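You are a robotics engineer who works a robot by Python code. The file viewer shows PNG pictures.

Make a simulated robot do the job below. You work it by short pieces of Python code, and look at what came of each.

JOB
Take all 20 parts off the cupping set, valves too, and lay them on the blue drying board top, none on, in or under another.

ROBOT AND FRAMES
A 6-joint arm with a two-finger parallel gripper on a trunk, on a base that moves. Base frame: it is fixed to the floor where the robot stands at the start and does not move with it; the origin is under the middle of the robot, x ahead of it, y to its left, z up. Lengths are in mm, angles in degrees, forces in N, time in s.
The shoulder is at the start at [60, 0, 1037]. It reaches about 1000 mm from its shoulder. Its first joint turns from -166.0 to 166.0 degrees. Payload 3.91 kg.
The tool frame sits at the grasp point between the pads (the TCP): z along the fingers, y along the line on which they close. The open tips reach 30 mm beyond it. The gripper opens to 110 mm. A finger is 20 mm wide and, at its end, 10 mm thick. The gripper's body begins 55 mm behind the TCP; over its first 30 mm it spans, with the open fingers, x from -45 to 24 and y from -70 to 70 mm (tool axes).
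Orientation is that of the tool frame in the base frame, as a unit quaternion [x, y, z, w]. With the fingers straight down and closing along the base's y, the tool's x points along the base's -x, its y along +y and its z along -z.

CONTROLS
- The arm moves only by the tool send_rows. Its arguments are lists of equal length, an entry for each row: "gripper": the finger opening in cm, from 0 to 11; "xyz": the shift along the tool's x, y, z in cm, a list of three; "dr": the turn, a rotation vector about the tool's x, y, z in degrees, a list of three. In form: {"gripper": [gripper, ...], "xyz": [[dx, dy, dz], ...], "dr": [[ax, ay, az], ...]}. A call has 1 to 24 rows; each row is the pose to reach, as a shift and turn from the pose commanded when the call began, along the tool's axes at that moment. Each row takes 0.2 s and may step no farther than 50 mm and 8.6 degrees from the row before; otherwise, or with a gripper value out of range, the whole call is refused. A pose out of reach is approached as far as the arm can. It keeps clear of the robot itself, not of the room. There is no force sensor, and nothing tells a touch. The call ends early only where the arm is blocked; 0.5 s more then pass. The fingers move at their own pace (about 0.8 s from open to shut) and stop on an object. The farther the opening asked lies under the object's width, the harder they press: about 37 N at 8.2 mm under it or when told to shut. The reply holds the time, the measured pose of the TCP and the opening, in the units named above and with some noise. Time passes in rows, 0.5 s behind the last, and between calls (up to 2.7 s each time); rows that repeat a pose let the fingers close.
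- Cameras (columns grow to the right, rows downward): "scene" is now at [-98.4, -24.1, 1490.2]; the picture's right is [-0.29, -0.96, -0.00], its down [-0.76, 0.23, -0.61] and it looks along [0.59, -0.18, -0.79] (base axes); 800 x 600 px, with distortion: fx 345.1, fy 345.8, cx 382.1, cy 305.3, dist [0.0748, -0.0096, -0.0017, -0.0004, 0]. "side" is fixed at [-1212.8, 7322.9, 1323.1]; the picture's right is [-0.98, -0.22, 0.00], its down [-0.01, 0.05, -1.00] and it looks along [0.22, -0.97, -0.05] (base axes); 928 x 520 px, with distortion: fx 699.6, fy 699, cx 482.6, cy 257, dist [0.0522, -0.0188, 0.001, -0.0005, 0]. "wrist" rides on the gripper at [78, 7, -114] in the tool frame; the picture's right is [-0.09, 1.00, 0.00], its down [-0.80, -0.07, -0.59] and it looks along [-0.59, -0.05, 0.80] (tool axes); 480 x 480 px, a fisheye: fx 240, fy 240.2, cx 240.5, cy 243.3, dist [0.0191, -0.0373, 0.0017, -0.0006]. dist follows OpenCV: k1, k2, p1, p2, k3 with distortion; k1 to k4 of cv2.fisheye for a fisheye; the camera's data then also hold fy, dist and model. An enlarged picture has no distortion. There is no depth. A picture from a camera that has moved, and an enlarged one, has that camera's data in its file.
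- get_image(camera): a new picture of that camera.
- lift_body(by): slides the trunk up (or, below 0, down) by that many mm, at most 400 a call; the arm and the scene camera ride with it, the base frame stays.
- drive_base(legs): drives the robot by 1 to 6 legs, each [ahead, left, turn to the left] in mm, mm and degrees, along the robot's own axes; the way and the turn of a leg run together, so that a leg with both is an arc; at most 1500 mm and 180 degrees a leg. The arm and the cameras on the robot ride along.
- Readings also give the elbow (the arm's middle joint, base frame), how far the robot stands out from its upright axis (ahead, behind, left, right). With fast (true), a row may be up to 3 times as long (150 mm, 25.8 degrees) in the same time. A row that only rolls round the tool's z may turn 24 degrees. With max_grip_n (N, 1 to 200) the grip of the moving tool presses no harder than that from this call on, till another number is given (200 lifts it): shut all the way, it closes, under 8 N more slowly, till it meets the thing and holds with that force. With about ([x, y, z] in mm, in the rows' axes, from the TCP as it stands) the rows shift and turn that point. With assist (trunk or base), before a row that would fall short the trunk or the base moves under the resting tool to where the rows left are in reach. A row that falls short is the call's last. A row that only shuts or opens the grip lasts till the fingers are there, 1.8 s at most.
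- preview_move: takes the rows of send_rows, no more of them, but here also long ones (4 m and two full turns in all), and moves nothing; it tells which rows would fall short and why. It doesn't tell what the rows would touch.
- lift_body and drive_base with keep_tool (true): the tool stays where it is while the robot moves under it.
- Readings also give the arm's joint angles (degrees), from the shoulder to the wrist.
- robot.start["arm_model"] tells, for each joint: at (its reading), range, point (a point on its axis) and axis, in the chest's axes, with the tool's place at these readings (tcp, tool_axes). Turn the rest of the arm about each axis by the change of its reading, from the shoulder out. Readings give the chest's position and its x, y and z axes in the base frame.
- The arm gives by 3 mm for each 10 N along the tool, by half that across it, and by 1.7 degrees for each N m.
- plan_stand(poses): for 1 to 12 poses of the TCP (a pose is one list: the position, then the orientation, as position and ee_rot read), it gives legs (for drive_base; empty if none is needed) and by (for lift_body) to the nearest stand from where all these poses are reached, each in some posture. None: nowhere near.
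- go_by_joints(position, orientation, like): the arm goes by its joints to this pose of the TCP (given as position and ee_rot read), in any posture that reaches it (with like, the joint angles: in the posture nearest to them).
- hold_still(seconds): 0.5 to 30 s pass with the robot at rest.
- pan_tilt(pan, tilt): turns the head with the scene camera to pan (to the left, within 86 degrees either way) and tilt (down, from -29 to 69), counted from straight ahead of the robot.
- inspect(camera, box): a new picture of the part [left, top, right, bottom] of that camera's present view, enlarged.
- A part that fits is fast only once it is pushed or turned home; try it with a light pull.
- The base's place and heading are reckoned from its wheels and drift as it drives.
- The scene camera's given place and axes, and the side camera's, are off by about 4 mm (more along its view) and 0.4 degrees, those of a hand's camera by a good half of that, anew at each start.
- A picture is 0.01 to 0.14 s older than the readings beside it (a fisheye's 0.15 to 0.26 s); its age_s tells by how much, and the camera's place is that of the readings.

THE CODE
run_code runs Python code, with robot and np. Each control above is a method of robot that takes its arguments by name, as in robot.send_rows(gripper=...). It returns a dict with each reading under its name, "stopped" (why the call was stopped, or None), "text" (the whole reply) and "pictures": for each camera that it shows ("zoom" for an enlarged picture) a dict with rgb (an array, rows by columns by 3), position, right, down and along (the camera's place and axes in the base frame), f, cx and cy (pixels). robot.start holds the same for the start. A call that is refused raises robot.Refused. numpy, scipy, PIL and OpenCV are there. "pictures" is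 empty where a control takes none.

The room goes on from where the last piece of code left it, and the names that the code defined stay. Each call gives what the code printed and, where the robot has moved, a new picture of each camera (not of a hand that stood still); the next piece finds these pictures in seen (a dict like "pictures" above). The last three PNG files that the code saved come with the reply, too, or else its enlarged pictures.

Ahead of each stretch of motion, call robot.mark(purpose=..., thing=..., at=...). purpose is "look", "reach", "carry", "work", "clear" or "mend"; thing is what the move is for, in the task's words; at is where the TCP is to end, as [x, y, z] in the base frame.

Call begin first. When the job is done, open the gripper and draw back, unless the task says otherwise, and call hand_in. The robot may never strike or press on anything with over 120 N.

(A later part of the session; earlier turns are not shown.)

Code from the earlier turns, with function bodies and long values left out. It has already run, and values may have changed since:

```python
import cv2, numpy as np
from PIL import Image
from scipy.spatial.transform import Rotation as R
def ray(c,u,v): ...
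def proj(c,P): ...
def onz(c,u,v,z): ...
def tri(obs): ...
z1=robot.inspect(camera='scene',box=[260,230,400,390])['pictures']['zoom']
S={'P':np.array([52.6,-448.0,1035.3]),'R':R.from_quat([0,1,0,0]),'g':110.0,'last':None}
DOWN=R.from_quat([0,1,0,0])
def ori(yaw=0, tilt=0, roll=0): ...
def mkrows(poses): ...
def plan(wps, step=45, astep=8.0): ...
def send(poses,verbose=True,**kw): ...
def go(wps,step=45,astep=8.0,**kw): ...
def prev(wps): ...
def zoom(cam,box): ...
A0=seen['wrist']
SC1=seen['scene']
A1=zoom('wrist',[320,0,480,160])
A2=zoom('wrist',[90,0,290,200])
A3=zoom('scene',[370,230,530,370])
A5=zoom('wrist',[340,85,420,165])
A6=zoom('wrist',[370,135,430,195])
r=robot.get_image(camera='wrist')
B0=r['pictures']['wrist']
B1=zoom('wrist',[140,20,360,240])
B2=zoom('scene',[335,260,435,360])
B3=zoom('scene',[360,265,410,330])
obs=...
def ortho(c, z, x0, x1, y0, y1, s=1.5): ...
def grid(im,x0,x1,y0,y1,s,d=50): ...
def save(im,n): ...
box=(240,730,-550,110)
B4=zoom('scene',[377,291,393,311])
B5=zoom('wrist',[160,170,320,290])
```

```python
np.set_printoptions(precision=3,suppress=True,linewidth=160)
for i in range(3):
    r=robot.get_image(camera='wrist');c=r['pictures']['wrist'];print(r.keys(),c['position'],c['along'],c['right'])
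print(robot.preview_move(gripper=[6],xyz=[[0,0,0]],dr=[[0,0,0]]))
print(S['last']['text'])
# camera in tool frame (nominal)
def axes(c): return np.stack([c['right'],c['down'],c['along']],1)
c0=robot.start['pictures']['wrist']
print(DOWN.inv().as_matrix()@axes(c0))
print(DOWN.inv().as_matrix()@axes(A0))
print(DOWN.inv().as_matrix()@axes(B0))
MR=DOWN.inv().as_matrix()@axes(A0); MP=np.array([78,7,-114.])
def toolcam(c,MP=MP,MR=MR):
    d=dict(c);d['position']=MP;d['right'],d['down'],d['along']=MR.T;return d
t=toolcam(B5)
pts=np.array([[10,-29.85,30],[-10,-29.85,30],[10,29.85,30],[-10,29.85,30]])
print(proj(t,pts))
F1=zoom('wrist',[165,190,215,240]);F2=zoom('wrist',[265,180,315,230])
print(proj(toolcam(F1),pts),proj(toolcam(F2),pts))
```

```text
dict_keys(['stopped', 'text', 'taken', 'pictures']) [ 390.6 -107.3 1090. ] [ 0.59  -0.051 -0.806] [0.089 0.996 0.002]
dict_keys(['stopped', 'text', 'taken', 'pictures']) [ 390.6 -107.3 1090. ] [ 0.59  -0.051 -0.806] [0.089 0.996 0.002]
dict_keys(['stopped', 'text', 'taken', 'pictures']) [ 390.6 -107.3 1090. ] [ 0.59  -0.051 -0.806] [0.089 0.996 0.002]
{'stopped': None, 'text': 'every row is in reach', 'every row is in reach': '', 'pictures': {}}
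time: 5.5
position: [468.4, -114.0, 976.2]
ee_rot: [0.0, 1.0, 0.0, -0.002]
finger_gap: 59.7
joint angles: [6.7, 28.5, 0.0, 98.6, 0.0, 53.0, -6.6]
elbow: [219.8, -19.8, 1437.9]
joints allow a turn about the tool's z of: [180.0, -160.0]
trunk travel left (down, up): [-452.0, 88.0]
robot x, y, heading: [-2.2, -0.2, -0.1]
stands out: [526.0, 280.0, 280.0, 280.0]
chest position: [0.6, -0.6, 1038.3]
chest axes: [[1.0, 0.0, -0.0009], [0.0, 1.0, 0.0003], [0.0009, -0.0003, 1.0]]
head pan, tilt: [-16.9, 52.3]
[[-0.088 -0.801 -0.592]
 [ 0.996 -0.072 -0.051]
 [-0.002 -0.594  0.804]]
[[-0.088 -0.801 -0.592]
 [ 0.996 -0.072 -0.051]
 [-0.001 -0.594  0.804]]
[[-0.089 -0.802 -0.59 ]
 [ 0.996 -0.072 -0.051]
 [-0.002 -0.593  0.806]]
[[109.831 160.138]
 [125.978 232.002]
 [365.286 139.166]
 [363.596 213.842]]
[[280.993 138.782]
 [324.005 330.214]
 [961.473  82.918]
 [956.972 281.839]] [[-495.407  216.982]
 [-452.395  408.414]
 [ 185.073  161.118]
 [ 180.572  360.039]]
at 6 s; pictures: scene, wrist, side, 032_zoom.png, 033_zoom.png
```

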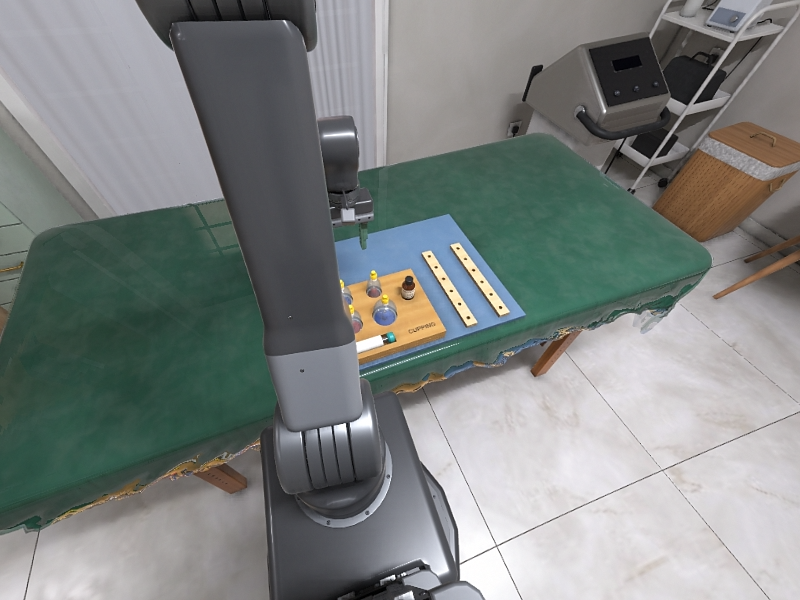

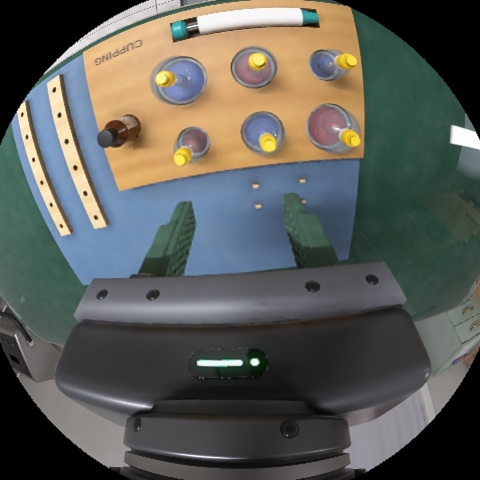

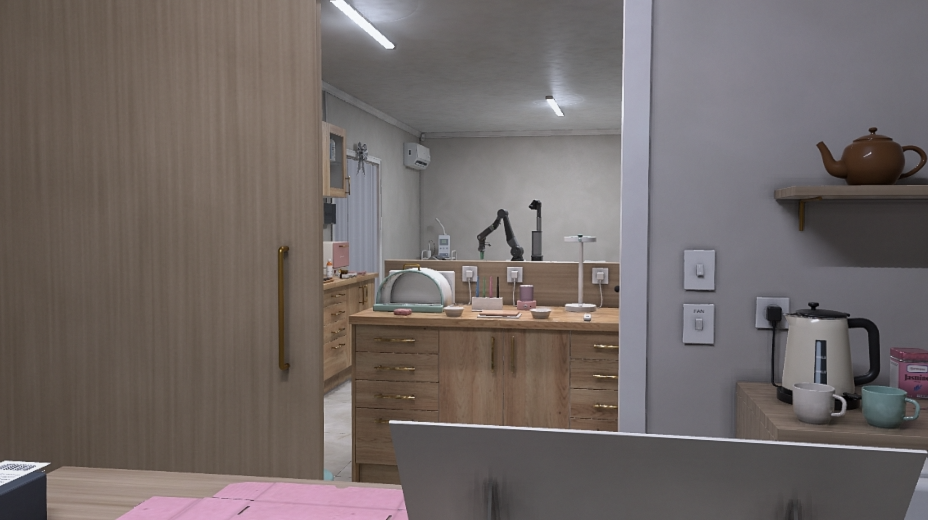

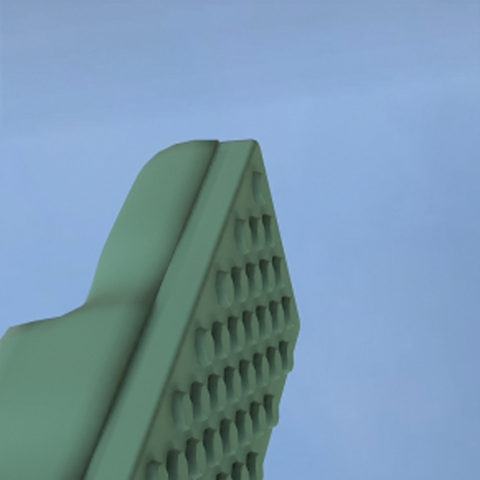

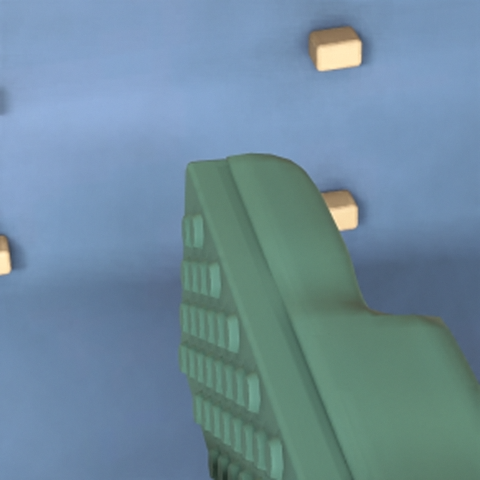

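```python
def zat(c,u,v,xy):
    o,d=ray(c,u,v);t=((np.array(xy)-o[:2])@d[:2])/(d[:2]@d[:2]);return o+t*d
def shiftcam(c,u,v,P):
    # translate camera so that pixel (u,v) sees P
    o,d=ray(c,u,v);q=o+d*((np.array(P)-o)@d);e=dict(c);e['position']=o+(np.array(P)-q);return e
C={1:(359.6,-8.9),2:(363.9,-90.4),3:(368.3,-171.3),4:(437.4,-4.0),5:(441.6,-86.2),6:(446.5,-167.6)}
b=shiftcam(B4,401,225,(*C[3],879));print(b['position']-B4['position'],b['f'])
dist=np.dot(np.array((*C[3],870))-b['position'],b['along']);k=dist/b['f']
print('knob d',75*k,'cap d',117*k,'neck d',110*k,'magnet d',93*k*1.06)
o,d=ray(b,401,260);h=d[:2]/np.linalg.norm(d[:2])
for n,(u,v),rr in [('knob lower edge',(401,266),5),('cap top edge',(401,303),8),('cap bottom',(400,347),8),('neck bottom',(399,384),7.5),('magnet tip',(397,457),0)]:
    print(n,zat(b,u,v,np.array(C[3])-h*rr))
o,d=ray(b,215,150);h=d[:2]/np.linalg.norm(d[:2])
for n,(u,v),rr in [('magnet6 tip',(214,66),0),('body top',(216,143),6.5),('body bottom',(220,229),6.5),('recess near edge z807',(220,247),20.)]:
    print(n,zat(b,u,v,np.array(C[6])-h*rr))
print(onz(b,220,247,807),onz(b,215,46,807),onz(b,86,150,807),onz(b,348,150,807))
save(grid(ortho(B0,807,250,510,-310,70,2.6),250,510,-310,70,2.6,20),'oB.png')
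```

```text
[-5.433  0.895 -4.429] 5680.6
knob d 10.416967047620107 cap d 16.250468594287366 neck d 15.27821833650949 magnet d 13.69206148739187
knob lower edge [ 363.518 -169.839  876.218]
cap top edge [ 360.643 -168.981  871.812]
cap bottom [ 360.665 -168.912  861.938]
neck bottom [ 361.167 -168.983  852.829]
magnet tip [ 368.367 -171.09   825.662]
magnet6 tip [ 446.9   -166.081  826.863]
body top [ 440.625 -164.384  816.308]
body bottom [ 440.568 -164.604  795.345]
recess near edge z807 [ 427.535 -161.082  807.589]
[ 427.995 -161.203  807.   ] [ 467.391 -171.74   807.   ] [ 452.68  -146.626  807.   ] [ 440.834 -185.627  807.   ]
at 6 s; pictures: oB.png
```

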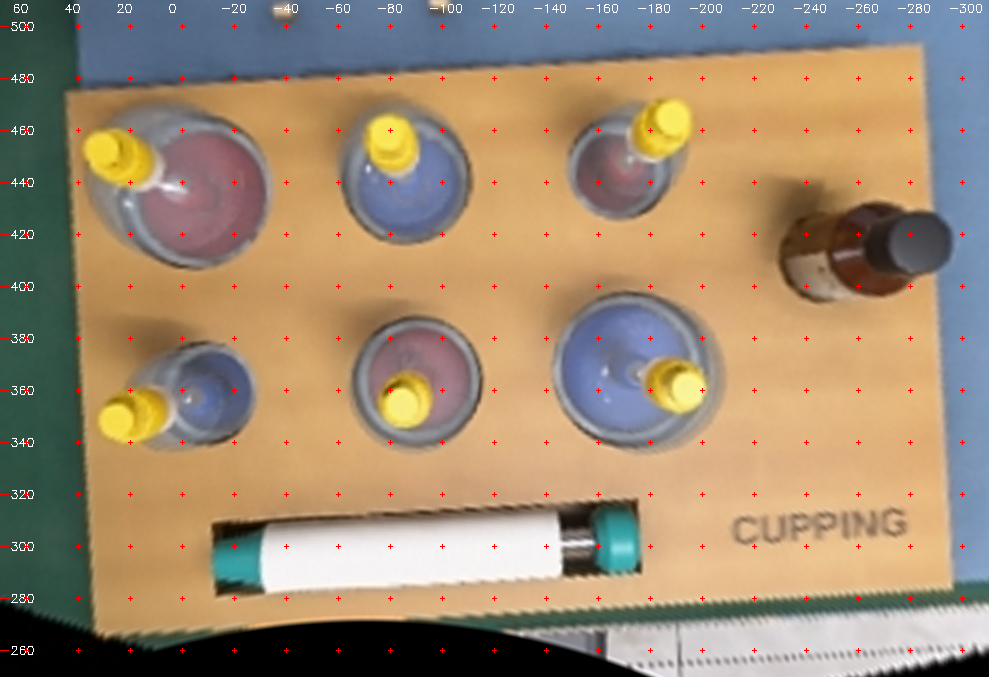

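```python
def circ(c,P,r,ax=(0,0,1),n=48):
    ax=np.array(ax,float);ax/=np.linalg.norm(ax);a=np.cross(ax,[1,0,0.3]);a/=np.linalg.norm(a);b=np.cross(ax,a)
    t=np.linspace(0,2*np.pi,n,endpoint=False)
    return proj(c,np.array(P,float)+r*(np.cos(t)[:,None]*a+np.sin(t)[:,None]*b))
def sil(c,P,prof,ax=(0,0,1),ss=2):
    h,w=c['rgb'].shape[:2];m=np.zeros((h*ss,w*ss),np.uint8);ax=np.array(ax,float)
    cs=[circ(c,np.array(P)+ax*z,r,ax) for r,z in prof]
    for a,b in zip(cs[:-1],cs[1:]):
        hull=cv2.convexHull(np.round(((np.vstack([a,b])+.5)*ss-.5)*16).astype(np.int32));cv2.fillConvexPoly(m,hull,255,cv2.LINE_8,4)
    return cv2.resize(m,(w,h),interpolation=cv2.INTER_AREA)/255.
def over(c,P,prof,ax=(0,0,1),im=None,col=(255,0,0)):
    im=c['rgb'].copy() if im is None else im
    for r,z in prof:
        cv2.polylines(im,[np.round(circ(c,np.array(P)+np.array(ax)*z,r,ax)*16).astype(np.int32)],True,col,1,cv2.LINE_AA,4)
    return im
VAL=[(8,0),(8,9),(7,10),(3,10.1),(3,14),(5.1,14.1),(5.1,17)]
def yellow(c):
    h=cv2.cvtColor(np.ascontiguousarray(c['rgb']),cv2.COLOR_RGB2HSV)
    return ((h[...,0]>=22)&(h[...,0]<=36)&(h[...,1]>110)&(h[...,2]>90)).astype(float)
from scipy.optimize import minimize
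def fit(cs,masks,P,prof,free=(0,1),ax=(0,0,1)):
    P=np.array(P,float);free=list(free)
    def f(x):
        Q=P.copy();Q[free]+=x
        return sum((((s:=sil(c,Q,prof,ax))*(1-2*m)).sum()+m.sum())/m.sum() for c,m in zip(cs,masks))
    n=len(free);o=minimize(f,np.zeros(n),method='Nelder-Mead',options=dict(initial_simplex=np.vstack([np.zeros(n),2*np.eye(n)]),xatol=.03,fatol=1e-4))
    Q=P.copy();Q[free]+=o.x;return Q,o.fun
def wz(P,half=35,cam='wrist'):
    c=robot.get_image(camera=cam)['pictures'][cam];u,v=proj(c,P)[0];H,W=c['rgb'].shape[:2]
    return zoom(cam,[int(max(0,u-half)),int(max(0,v-half)),int(min(W,u+half)),int(min(H,v+half))])
def campose(c):
    Rm=axes(c)@MR.T;return c['position']-Rm@MP,R.from_matrix(Rm)
robot.mark(purpose='reach',thing='valve of the near right cup',at=[368.3,-171.3,893.5])
r=go([((385,-162,945),None,38),((368.3,-171.3,922),None,38,15)])
c=wz((*C[3],868),40);print(campose(c)[0])
m=yellow(c);P,e=fit([c],[m],(*C[3],862),VAL);print(P,e)
save(np.hstack([over(c,P,VAL),np.dstack([m*255]*3).astype(np.uint8)]),'o.png')
V3=c
```

```text
t 6.9 cmd [ 368.3 -171.3  922. ] err [-1.9 -0.2  2. ] aerr [0.115 0.115 0.   ] gap 37.8 stopped None
[ 366.218 -171.657  923.532]
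[ 364.35  -173.079  862.   ] 0.1772105313590689
at 7 s; pictures: scene, wrist, side, o.png
```

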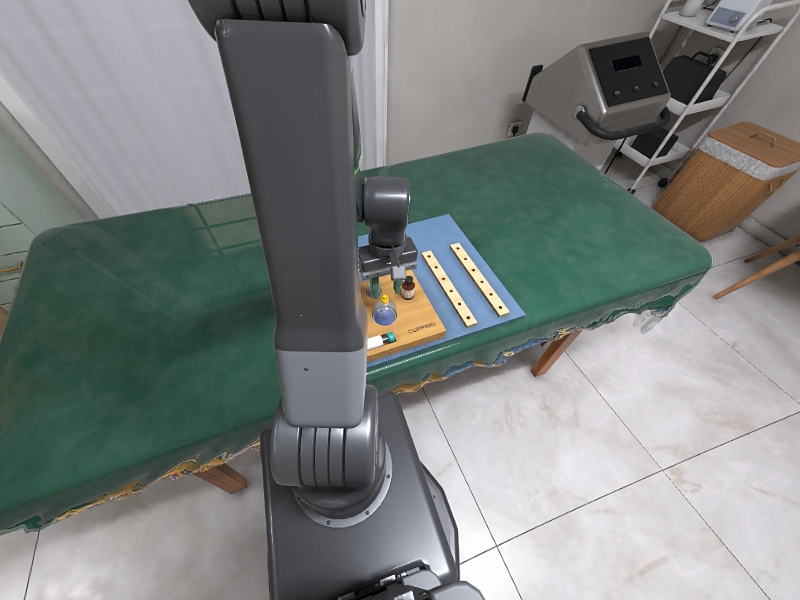

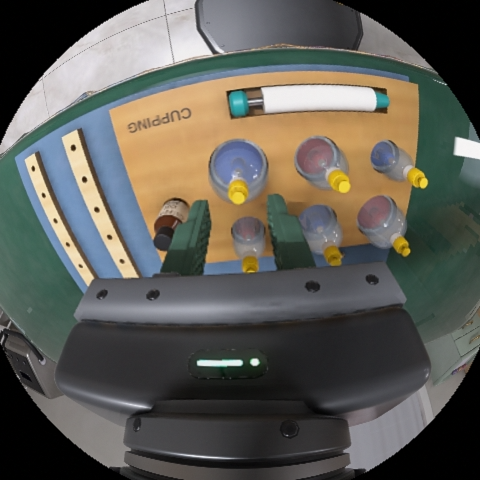

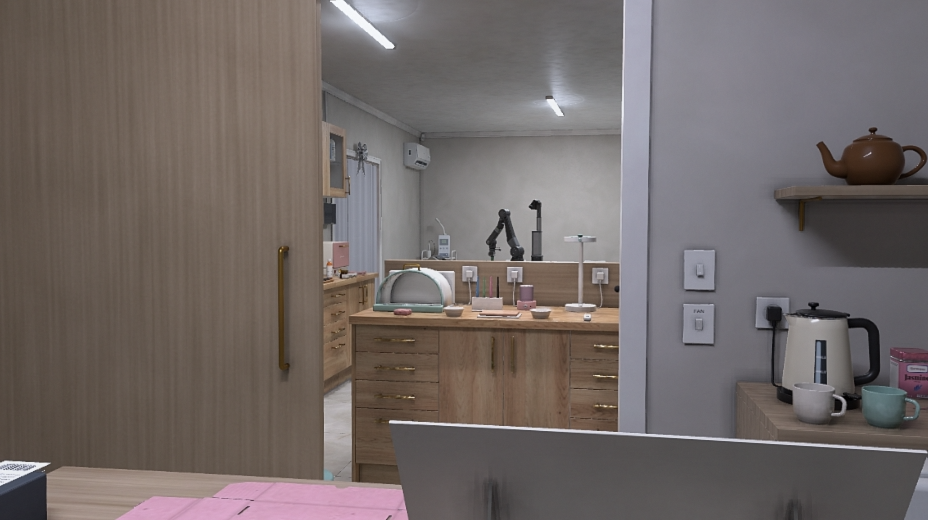

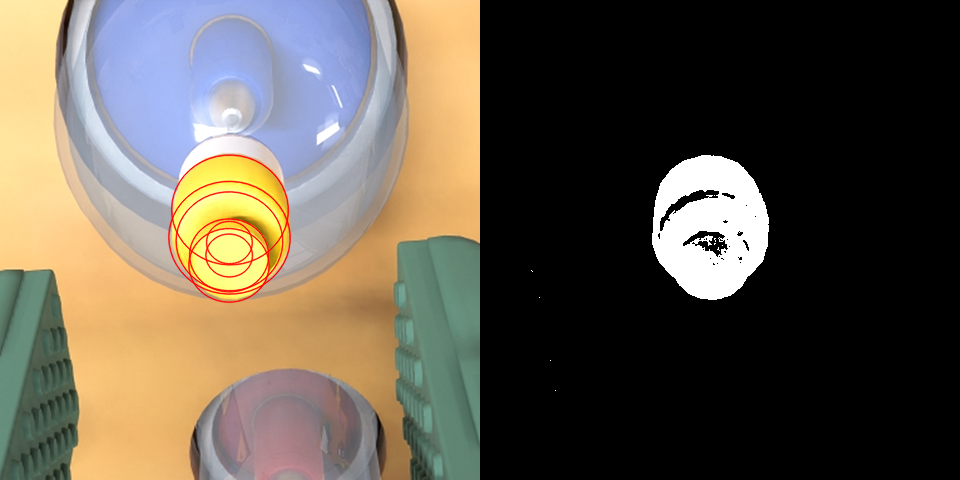

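```python
V0=robot.get_image(camera='wrist')['pictures']['wrist']
V1=zoom('wrist',[300,130,440,270])
V2=zoom('scene',[365,265,415,315])
V4=zoom('wrist',[20,100,200,280])
print(S['last']['text'])
```

```text
time: 6.9
position: [366.4, -171.5, 924.0]
ee_rot: [0.0, 1.0, 0.001, -0.001]
finger_gap: 37.8
joint angles: [18.6, 28.0, 0.0, 113.1, 0.1, 39.1, -18.6]
elbow: [207.5, -51.8, 1441.4]
joints allow a turn about the tool's z of: [190.0, -150.0]
trunk travel left (down, up): [-452.0, 88.0]
robot x, y, heading: [-2.2, -0.2, -0.1]
stands out: [444.0, 280.0, 280.0, 280.0]
chest position: [0.4, -0.9, 1038.3]
chest axes: [[1.0, 0.0, -0.0006], [0.0, 1.0, 0.0005], [0.0006, -0.0005, 1.0]]
head pan, tilt: [-16.9, 52.3]
at 7 s; pictures: 040_zoom.png, 041_zoom.png, 042_zoom.png
```

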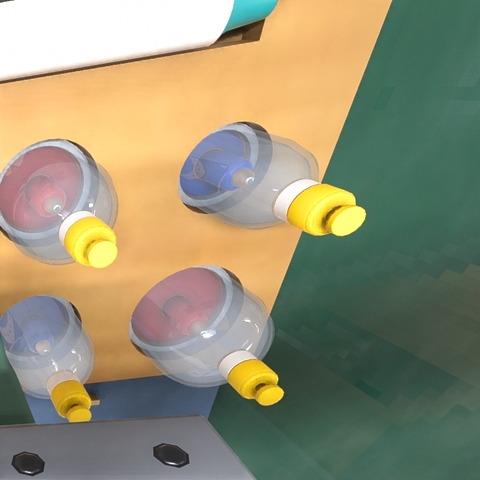

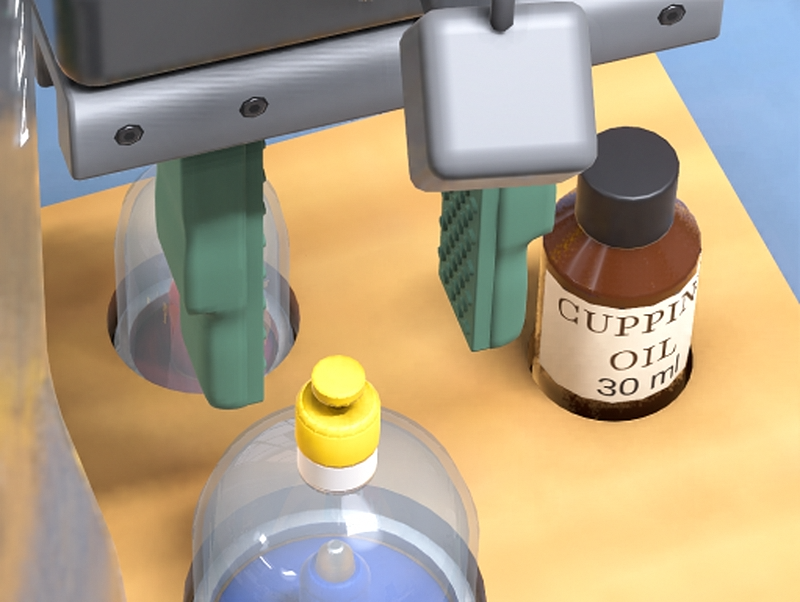

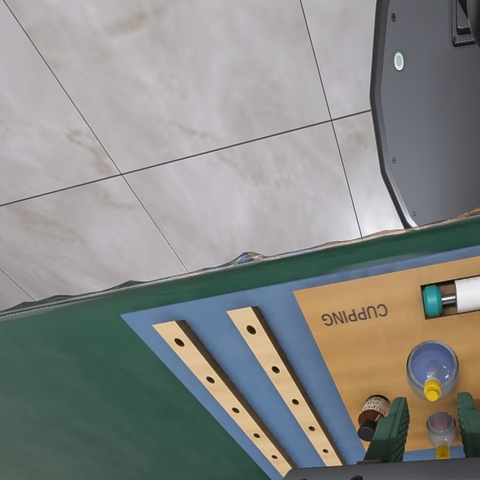

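```python
from scipy.optimize import least_squares
views={'A':A0,'B':B0,'V':V0}
O={
'v1':[('A',A1,420,216),('B',B1,402,172),('V',V1,348,220)],
'v2':[('A',A1,272,246),('B',B1,239,203),('V',V1,102,254)],
'v3':[('A',A1,139,272),('B',B1,93,233),('V',V3,229,265)],
'v4':[('A',A1,320,372),('B',B1,373,340),('V',V1,270,395)],
'v5':[('A',A5,433,253),('B',B1,249,358),('V',V1,79,416)],
'v6':[('A',A5,185,294),('B',B1,134,376)],
'm3':[('A',A5,160,21),('B',B1,117,238),('V',V3,233,119)],
'm1':[('B',B1,360,195),('V',V1,248,180)],
'm5':[('A',A5,316,247),('V',V1,43,347)],
'trNR':[('A',A2,440,110),('B',B0,83,53),('V',V4,293,291)],
'trFR':[('A',A2,447,327),('B',B1,50,413)],
'trFL':[('A',A1,259,413),('B',B1,384,365)],
'bNR':[('A',A2,255,158),('V',V4,121,314)],
'h11':[('A',A2,376,172),('V',V4,251,329)],'h12':[('A',A2,384.5,223),('V',V4,275,369.5)],'h13':[('A',A2,391,265),('V',V4,295,402)],
'h21':[('A',A2,305,188),('V',V4,179,342)],'h22':[('A',A2,320.5,236),('V',V4,210,380)],'h23':[('A',A2,333,276),('V',V4,235,410)],
'k1':[('A',A6,100,251),('B',B5,287,115.5)],'k2':[('A',A6,283,224),('B',B5,423,96)],'k3':[('A',A6,77,334),('B',B5,293,174)],
}
for k,o in O.items(): print(k,*tri([a[1:] for a in o]))
names=list(O);X0=np.array([tri([a[1:] for a in O[k]])[0] for k in names]);vn=list(views)
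def adj(c,dp,dr):
    e=dict(c);e['position']=c['position']+dp;M=R.from_rotvec(dr,degrees=True).as_matrix()@axes(c);e['right'],e['down'],e['along']=M.T;return e
def res(x):
    X=x[:len(names)*3].reshape(-1,3);D=x[len(names)*3:-3].reshape(-1,6);g=x[-3:];out=[]
    for k,P in zip(names,X):
        for v,c,u,w in O[k]:
            d=D[vn.index(v)];o,dd=ray(adj(c,d[:3],d[3:]+g),u,w);q=P-o;out+=list(np.cross(q/np.linalg.norm(q),dd)/0.001)
    out+=list((D[:,:3]/1.2).ravel())+list((D[:,3:]/0.1).ravel())+list(g/0.25)
    return np.array(out)
o=least_squares(res,np.r_[X0.ravel(),np.zeros(6*len(vn)+3)])
print(o.cost,o.x[len(names)*3:-3].reshape(-1,6),o.x[-3:])
for k,P in zip(names,o.x[:len(names)*3].reshape(-1,3)):print(k,P)
# scene: fingertip corner vs valve
T,Q=campose(V0)
f1=T+Q.apply([10,20.5,30]);f2=T+Q.apply([10,-20.5,30])
b=shiftcam(V2,263,402,f1);print(b['position']-V2['position'],proj(b,f2))
print(tri([(b,339,377),(V3,229,265)]),T)
```

```text
v1 [358.195  -5.49  874.546] [2.66, 0.7, 2.39]
v2 [362.715 -89.636 875.581] [2.13, 0.59, 1.98]
v3 [ 367.388 -171.855  876.195] [1.72, 0.65, 2.07]
v4 [437.716  -0.963 873.266] [2.08, 0.9, 1.89]
v5 [441.643 -85.148 874.978] [2.35, 0.81, 2.16]
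v6 [ 446.535 -167.574  878.816] [0.65, 0.65]
m3 [ 366.836 -171.895  823.234] [1.86, 0.3, 1.62]
m1 [358.679  -3.032 813.105] [0.55, 0.55]
m5 [440.558 -84.757 819.339] [3.5, 3.5]
trNR [ 283.178 -295.955  805.594] [0.99, 2.3, 2.24]
trFR [ 493.527 -283.522  806.176] [0.06, 0.06]
trFL [475.945  45.606 808.191] [0.66, 0.66]
bNR [ 283.944 -517.624  773.253] [1.16, 1.16]
h11 [ 310.826 -371.092  785.299] [1.65, 1.65]
h12 [ 356.332 -368.446  786.644] [1.68, 1.68]
h13 [ 402.01  -366.63   785.852] [1.59, 1.59]
h21 [ 316.003 -462.807  785.097] [1.4, 1.4]
h22 [ 361.613 -459.498  786.382] [1.37, 1.37]
h23 [ 407.081 -457.949  785.222] [2.0, 2.0]
k1 [520.235 -96.142 781.754] [0.44, 0.44]
k2 [516.031 -31.669 782.679] [0.55, 0.55]
k3 [552.138 -94.579 781.395] [0.54, 0.54]
52.895382591506426 [[-0.604 -0.924 -0.703 -0.108 -0.004  0.024]
 [-0.363  0.659 -0.222 -0.062  0.072 -0.064]
 [ 0.967  0.265  0.926  0.149 -0.071  0.055]] [-0.132 -0.018  0.098]
v1 [357.948  -6.099 873.938]
v2 [362.506 -90.088 875.184]
v3 [ 367.537 -172.531  875.483]
v4 [437.271  -1.848 873.418]
v5 [441.32  -85.668 874.847]
v6 [ 446.249 -168.474  875.853]
m3 [ 366.897 -172.552  822.734]
m1 [358.533  -5.151 817.663]
m5 [440.477 -85.784 818.704]
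trNR [ 282.937 -297.789  803.869]
trFR [ 493.631 -285.42   803.805]
trFL [476.034  47.815 802.329]
bNR [ 285.13  -519.766  773.115]
h11 [ 311.671 -373.149  784.378]
h12 [ 357.348 -370.197  786.074]
h13 [ 403.097 -368.096  785.572]
h21 [ 317.14  -464.748  784.927]
h22 [ 362.818 -461.143  786.46 ]
h23 [ 408.327 -459.348  785.446]
k1 [520.633 -96.427 777.498]
k2 [516.43  -31.11  777.789]
k3 [552.728 -94.858 777.332]
[-4.759  2.548 -4.24 ] [[476.29  351.457]]
(array([ 363.813, -170.661,  883.398]), [2.59, 2.59]) [ 366.218 -171.657  923.532]
at 7 s; pictures: none, as the robot has not moved
```

```python
r=robot.get_image(camera='wrist');print(r['taken'],r['pictures']['wrist']['position'])
r=robot.hold_still(seconds=0.5);print(r['text'])
c=wz((*C[3],868),40);print(campose(c)[0])
def fill(m):
    from scipy.ndimage import binary_fill_holes,binary_closing,binary_opening
    return binary_opening(binary_fill_holes(binary_closing(m>0,iterations=3)),iterations=2).astype(float)
m=fill(yellow(c));P,e=fit([c],[m],(*C[3],862),VAL);print(P,e)
print(fit([V3],[fill(yellow(V3))],(*C[3],862),VAL))
print(V3['cx'],V3['cy'],c['cx'],c['cy'])
save(np.hstack([over(c,P,VAL),V3['rgb']]),'o.png')
```

```text
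[ 288.5 -164.5 1037.7]
time: 7.4
position: [366.4, -171.2, 924.0]
ee_rot: [0.0, 1.0, 0.001, -0.002]
finger_gap: 37.8
joint angles: [18.5, 28.0, 0.0, 113.1, 0.0, 39.1, -18.5]
elbow: [207.5, -51.8, 1441.4]
trunk travel left (down, up): [-452.0, 88.0]
robot x, y, heading: [-2.2, -0.2, -0.1]
stands out: [444.0, 280.0, 280.0, 280.0]
chest position: [0.3, -0.8, 1038.3]
chest axes: [[1.0, 0.0, -0.0006], [0.0, 1.0, 0.0005], [0.0006, -0.0005, 1.0]]
head pan, tilt: [-16.9, 52.3]
[ 366.319 -171.382  923.466]
[ 368.744 -171.199  862.   ] 0.0356507290577562
(array([ 364.35 , -173.079,  862.   ]), np.float64(0.07684151528531646))
242.8 521.2 242.8 521.2
at 7 s; pictures: scene, wrist, side, o.png
```

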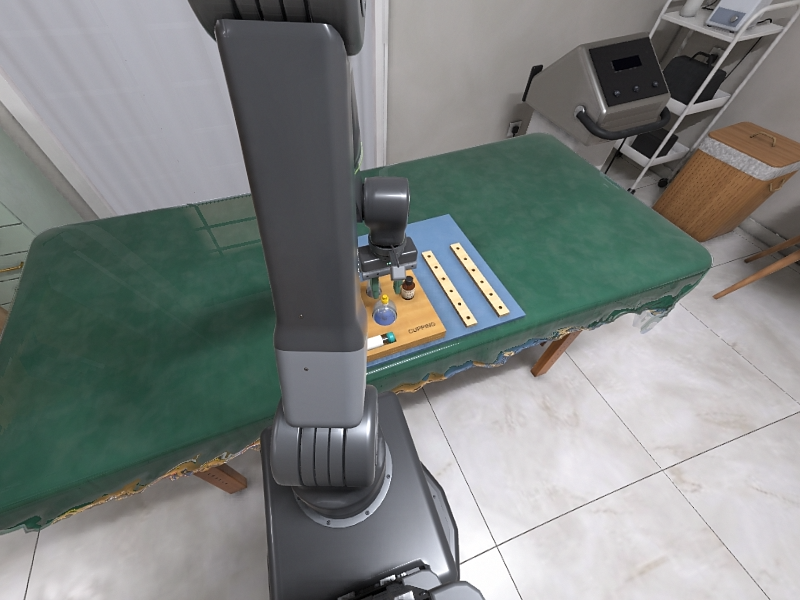

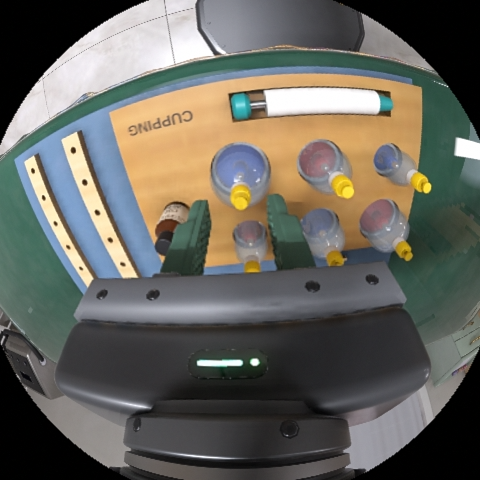

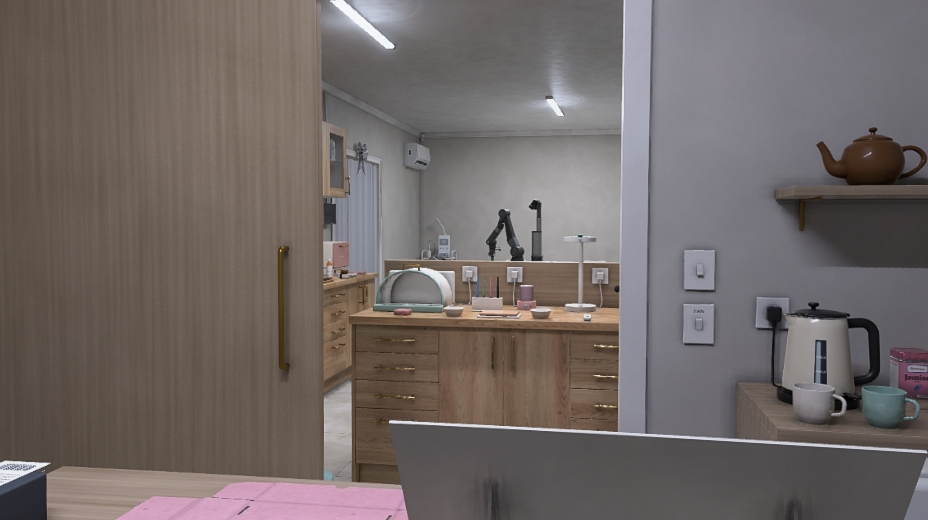

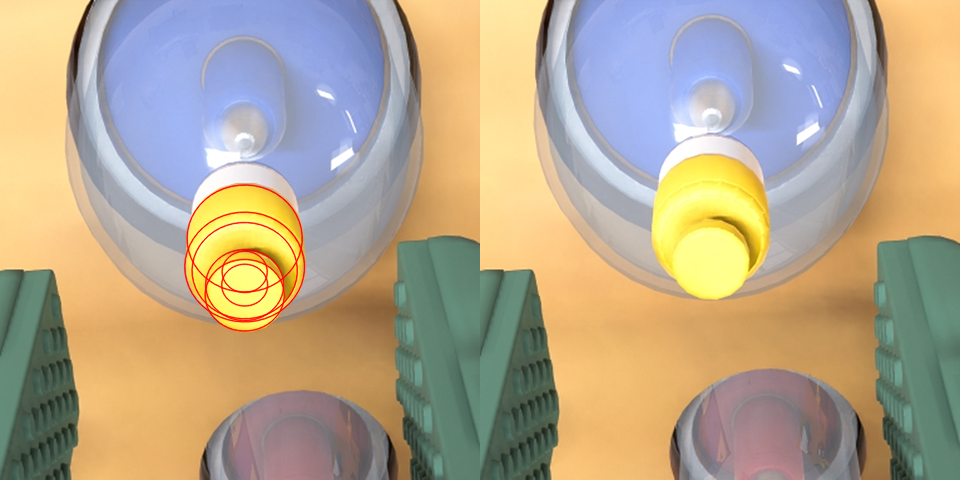

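```python
V3=c
V0=robot.get_image(camera='wrist')['pictures']['wrist']
V1=zoom('wrist',[300,130,440,270])
V4=zoom('wrist',[15,110,125,220])
V2=zoom('scene',[365,265,415,315])
```

```text
at 7 s; pictures: 049_zoom.png, 050_zoom.png, 051_zoom.png
```

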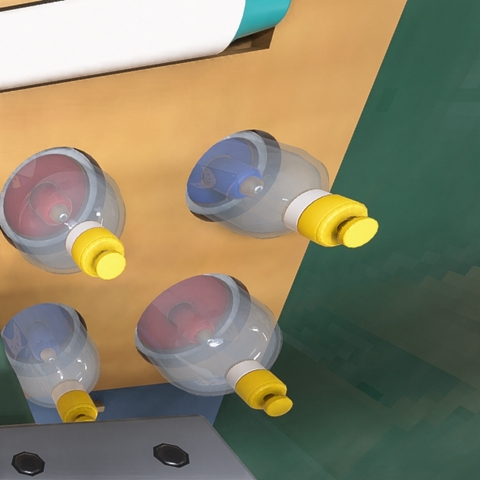

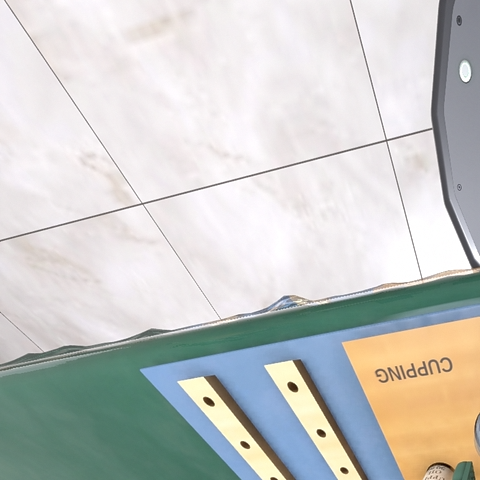

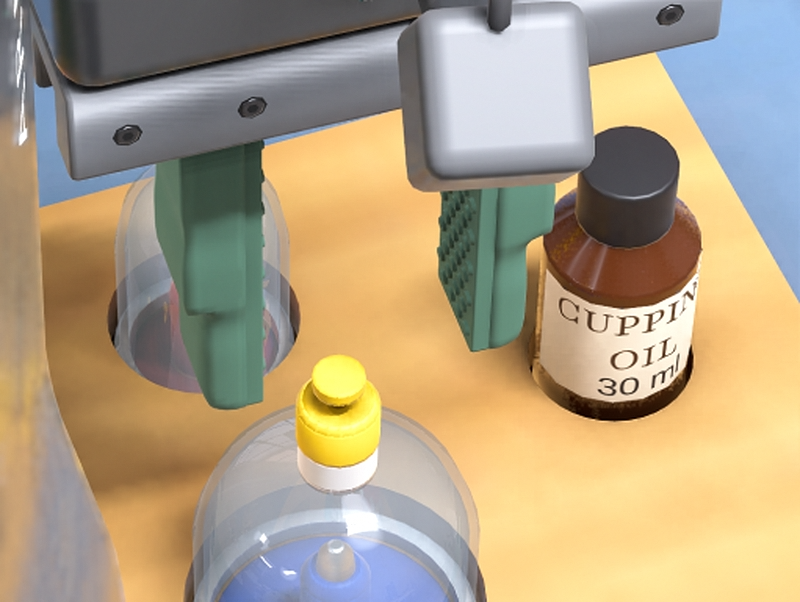

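```python
newV={'v1':(V1,359,232),'v2':(V1,110.5,265),'v3':(V3,245,293),'v4':(V1,279,406),'m3':(V3,244,143),'m1':(V1,257,187),'m5':(V1,48,356),'trNR':(V4,342,342),'bNR':(V4,139,369),'h11':(V4,292.5,386.5),'h12':(V4,321.5,433),'h13':(V4,343.5,470),'h21':(V4,209,401),'h22':(V4,245,445)}
for k in O:
    O[k]=[a for a in O[k] if a[0]!='V']+([('V',)+newV[k]] if k in newV else [])
O.pop('h23')
for k,o in O.items(): print(k,*tri([a[1:] for a in o]))
names=list(O);X0=np.array([tri([a[1:] for a in O[k]])[0] for k in names])
o=least_squares(res,np.r_[X0.ravel(),np.zeros(6*len(vn)+3)])
print(o.cost,o.x[len(names)*3:-3].reshape(-1,6),o.x[-3:])
for k,P in zip(names,o.x[:len(names)*3].reshape(-1,3)):print(k,P)
T,Q=campose(V0)
f1=T+Q.apply([10,20.5,30]);f2=T+Q.apply([10,-20.5,30])
b=shiftcam(V2,262,402,f1);print(b['position']-V2['position'],proj(b,f2))
print(tri([(b,339,377),(V3,245,293)]),T)
```

```text
v1 [359.246  -7.89  879.638] [0.26, 0.53, 0.53]
v2 [363.741 -89.792 879.115] [0.63, 0.69, 1.01]
v3 [ 368.455 -171.224  878.424] [0.19, 0.18, 0.25]
v4 [437.291  -3.374 878.436] [0.5, 0.64, 1.08]
v5 [441.654 -86.164 879.022] [0.59, 0.59]
v6 [ 446.535 -167.574  878.816] [0.65, 0.65]
m3 [ 367.971 -171.449  825.852] [0.78, 1.2, 0.66]
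m1 [359.302  -6.08  823.178] [0.33, 0.33]
m5 [441.627 -84.936 823.307] [0.86, 0.86]
trNR [ 284.324 -295.525  806.793] [0.78, 1.55, 0.88]
trFR [ 493.527 -283.522  806.176] [0.06, 0.06]
trFL [475.945  45.606 808.191] [0.66, 0.66]
bNR [ 286.523 -514.283  779.749] [0.77, 0.77]
h11 [ 312.899 -370.237  788.923] [0.51, 0.51]
h12 [ 358.113 -367.429  789.121] [0.09, 0.09]
h13 [ 403.086 -365.719  789.021] [0.4, 0.4]
h21 [ 317.834 -461.099  788.659] [0.45, 0.45]
h22 [ 363.168 -457.583  790.254] [0.22, 0.22]
k1 [520.235 -96.142 781.754] [0.44, 0.44]
k2 [516.031 -31.669 782.679] [0.55, 0.55]
k3 [552.138 -94.579 781.395] [0.54, 0.54]
44.84786425265075 [[-0.313  0.358 -0.236 -0.043 -0.005  0.024]
 [ 0.339  0.451  1.189 -0.042  0.046 -0.092]
 [-0.026 -0.809 -0.953  0.079 -0.027  0.066]] [-0.034  0.082 -0.013]
v1 [358.989  -6.922 877.859]
v2 [363.208 -89.878 878.729]
v3 [ 367.926 -171.579  878.392]
v4 [437.447  -2.762 877.251]
v5 [441.387 -86.02  878.443]
v6 [ 446.075 -167.849  878.892]
m3 [ 367.311 -171.722  826.434]
m1 [359.154  -5.07  820.822]
m5 [440.53 -85.94 823.09]
trNR [ 283.704 -295.596  807.335]
trFR [ 492.698 -283.768  807.155]
trFL [475.854  46.378 806.949]
bNR [ 286.09  -514.481  779.212]
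h11 [ 312.411 -370.232  788.807]
h12 [ 357.572 -367.418  788.837]
h13 [ 402.47  -365.75   788.562]
h21 [ 317.373 -461.191  788.18 ]
h22 [ 362.672 -457.717  789.61 ]
k1 [519.779 -96.4   781.638]
k2 [515.718 -31.706 782.196]
k3 [551.586 -94.922 781.439]
[-4.769  2.616 -4.262] [[475.701 351.57 ]]
(array([ 369.782, -170.6  ,  877.262]), [0.72, 0.72]) [ 366.319 -171.382  923.466]
at 7 s; pictures: none, as the robot has not moved
```

```python
robot.mark(purpose='reach',thing='valve of the near right cup',at=[368.5,-170.3,893.5])
go([((370.3,-170.3,902),None,38,20),((370.3,-170.3,892),None,38,10),(None,None,0)],max_grip_n=15)
robot.mark(purpose='work',thing='pull the valve out of the cup',at=[368.5,-170.3,908])
go([((370.3,-170.3,898),None,0,3),((370.3,-170.3,907),None,0,5),(None,None,0)])
G1=zoom('scene',[365,275,415,325]);G2=wz(S['P']+[0,0,-35],50)
```

```text
t 10.3 cmd [ 370.3 -170.3  892. ] err [-1.8 -1.6  1. ] aerr [0.115 0.115 0.   ] gap 15.1 stopped None
t 11.6 cmd [ 370.3 -170.3  907. ] err [-0.9 -0.9  0.4] aerr [0.115 0.115 0.   ] gap 15.1 stopped None
at 12 s; pictures: scene, wrist, side, 054_zoom.png, 056_zoom.png
```

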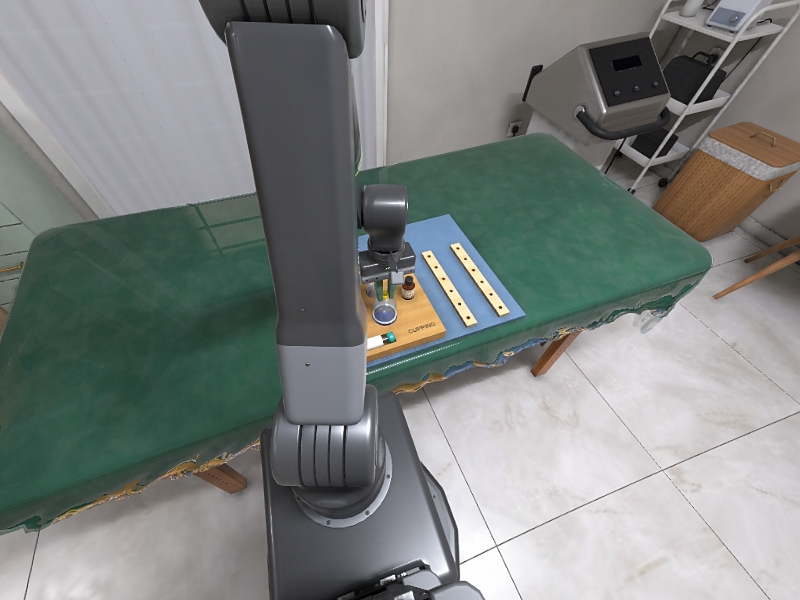

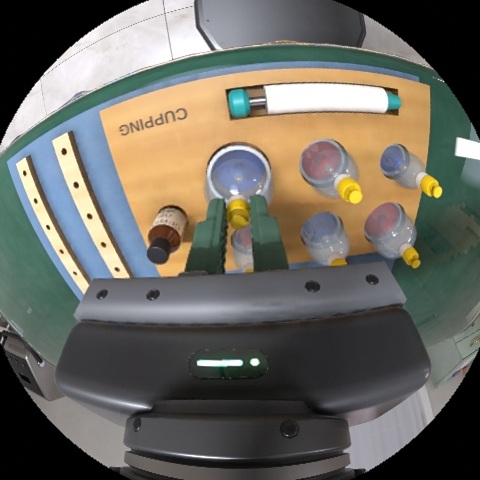

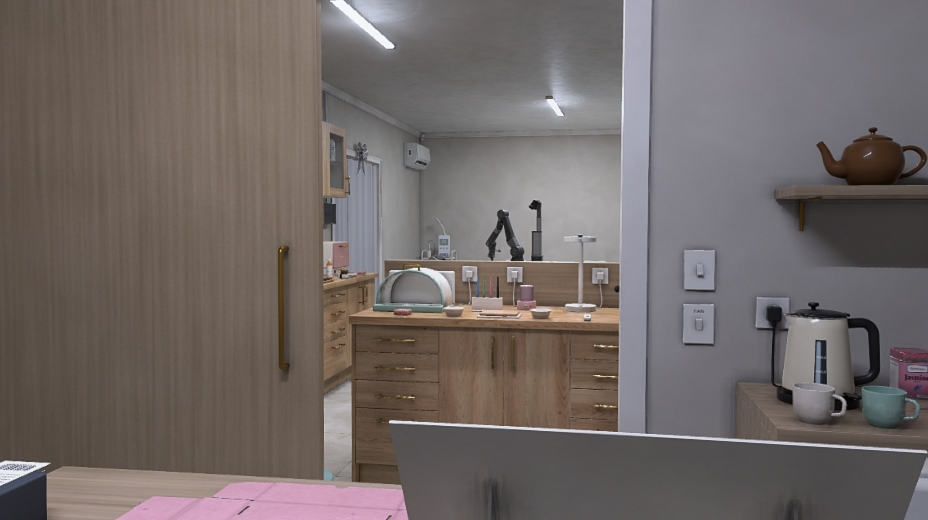

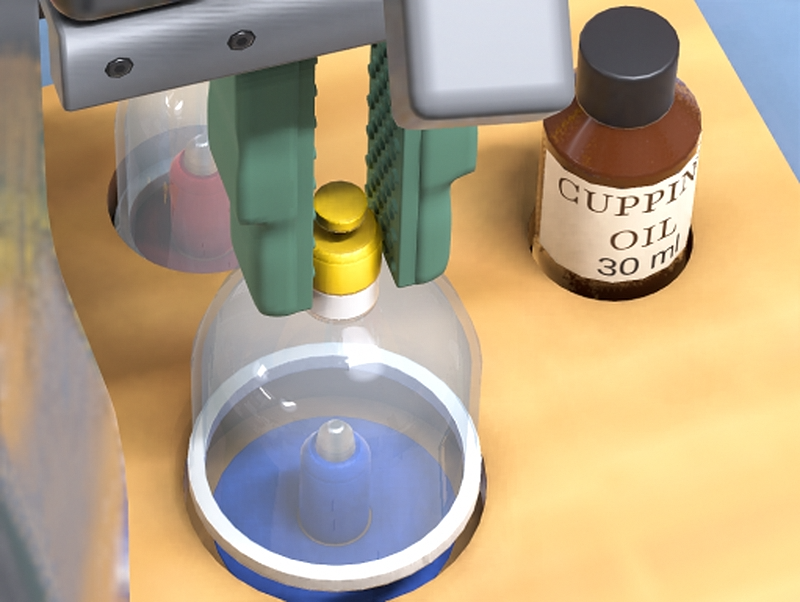

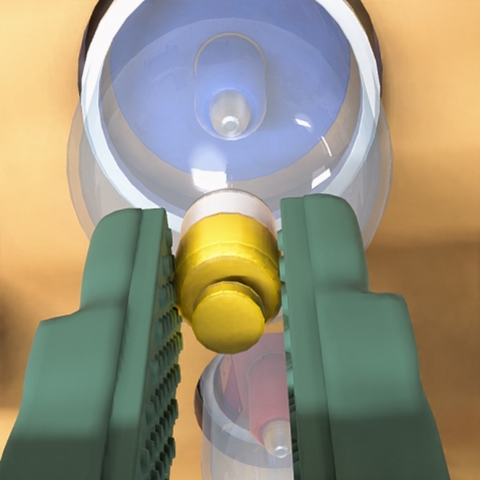

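```python
G3=zoom('scene',[378,288,394,304])
G4=zoom('wrist',[222,192,256,226])
T,Q=campose(G2);print(T)
f1=T+Q.apply([10,7.55+1.6,30]);f2=T+Q.apply([10,-7.55-1.6,30])
b=shiftcam(G1,312,308,f1);print(b['position']-G1['position'],proj(b,f2))
P,e=tri([(b,341,203),(G2,228,321)]);print(P,e,'tool',Q.inv().apply(P-T))
P,e=fit([G2],[fill(yellow(G2))],T+[0,0,-31],VAL,(0,1,2));print(P,e,Q.inv().apply(P-T))
```

```text
[ 369.69  -171.384  907.192]
[-5.232  1.934 -4.417] [[405.345 285.743]]
[ 373.006 -172.392  888.41 ] [0.52, 0.52] tool [-3.368 -1.007 18.773]
[ 372.071 -172.813  872.214] 0.08844844928314204 [-2.476 -1.43  34.971]
at 12 s; pictures: 058_zoom.png, 059_zoom.png
```

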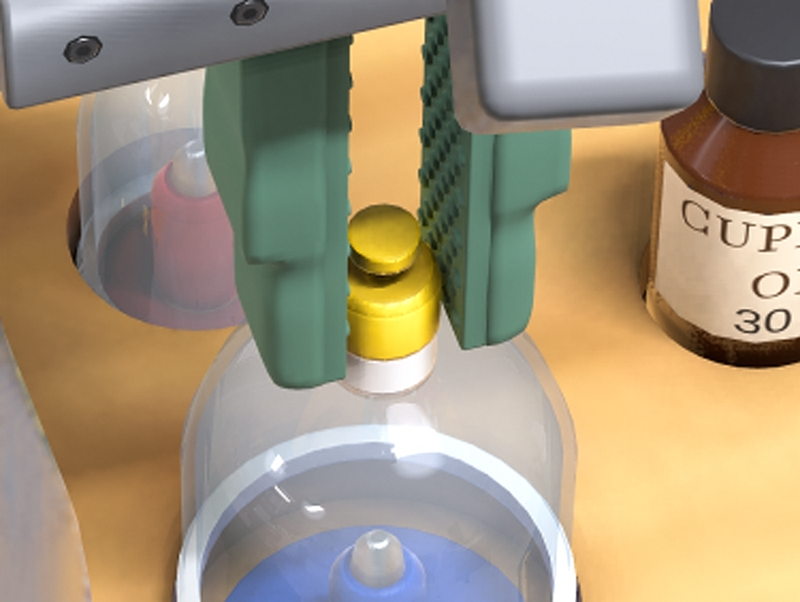

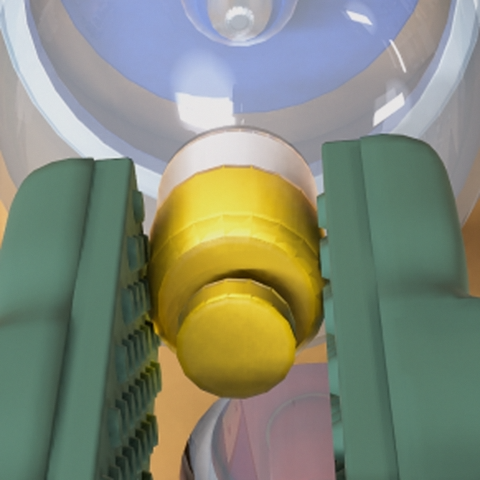

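```python
b0=shiftcam(V2,339,377,(*C[3],878.5));dp=b0['position']-V2['position']
g=dict(G1);g['position']=G1['position']+dp
print('magnet tip before/after',zat(b0,335,546,C[3]),zat(g,335,427,C[3]))
print('knob',zat(g,341,203,(369.5,-171.3)))
print('finger before',zat(b0,262,402,(356.3,-151)),'after',zat(g,312,308,(359.7,-162.3)))
```

```text
magnet tip before/after [ 368.438 -170.864  825.503] [ 368.47  -170.763  825.232]
knob [ 369.339 -171.805  893.008]
finger before [ 355.834 -152.632  892.61 ] after [ 359.429 -163.185  876.826]
at 12 s; pictures: none, as the robot has not moved
```

```python
robot.mark(purpose='mend',thing='set the cup back and grip only its valve',at=[368.5,-171.5,897])
go([((370.3,-170.3,896),None,0,4),((370.3,-170.3,890.5),None,0,2.8)])
G5=zoom('scene',[365,275,415,325])
go([(None,None,24),((370.3,-170.0,896.5),None,24),(None,None,0)])
robot.mark(purpose='work',thing='pull the valve out of the cup',at=[369,-171,904])
go([((369.8,-170.3,903.5),None,0,2.5)])
G6=zoom('scene',[365,275,415,325])
```

```text
t 13.0 cmd [ 370.3 -170.3  890.5] err [-2.2 -0.5  6.1] aerr [ 0.115  0.573 -0.115] gap 15.2 stopped None
t 14.8 cmd [ 370.3 -170.   896.5] err [ 0.  -0.2  0.1] aerr [-0.229  0.115  0.115] gap 14.6 stopped None
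t 15.7 cmd [ 369.8 -170.3  903.5] err [0.  0.  1.2] aerr [-0.115  0.115  0.115] gap 14.6 stopped None
at 16 s; pictures: scene, wrist, side, 061_zoom.png, 064_zoom.png
```

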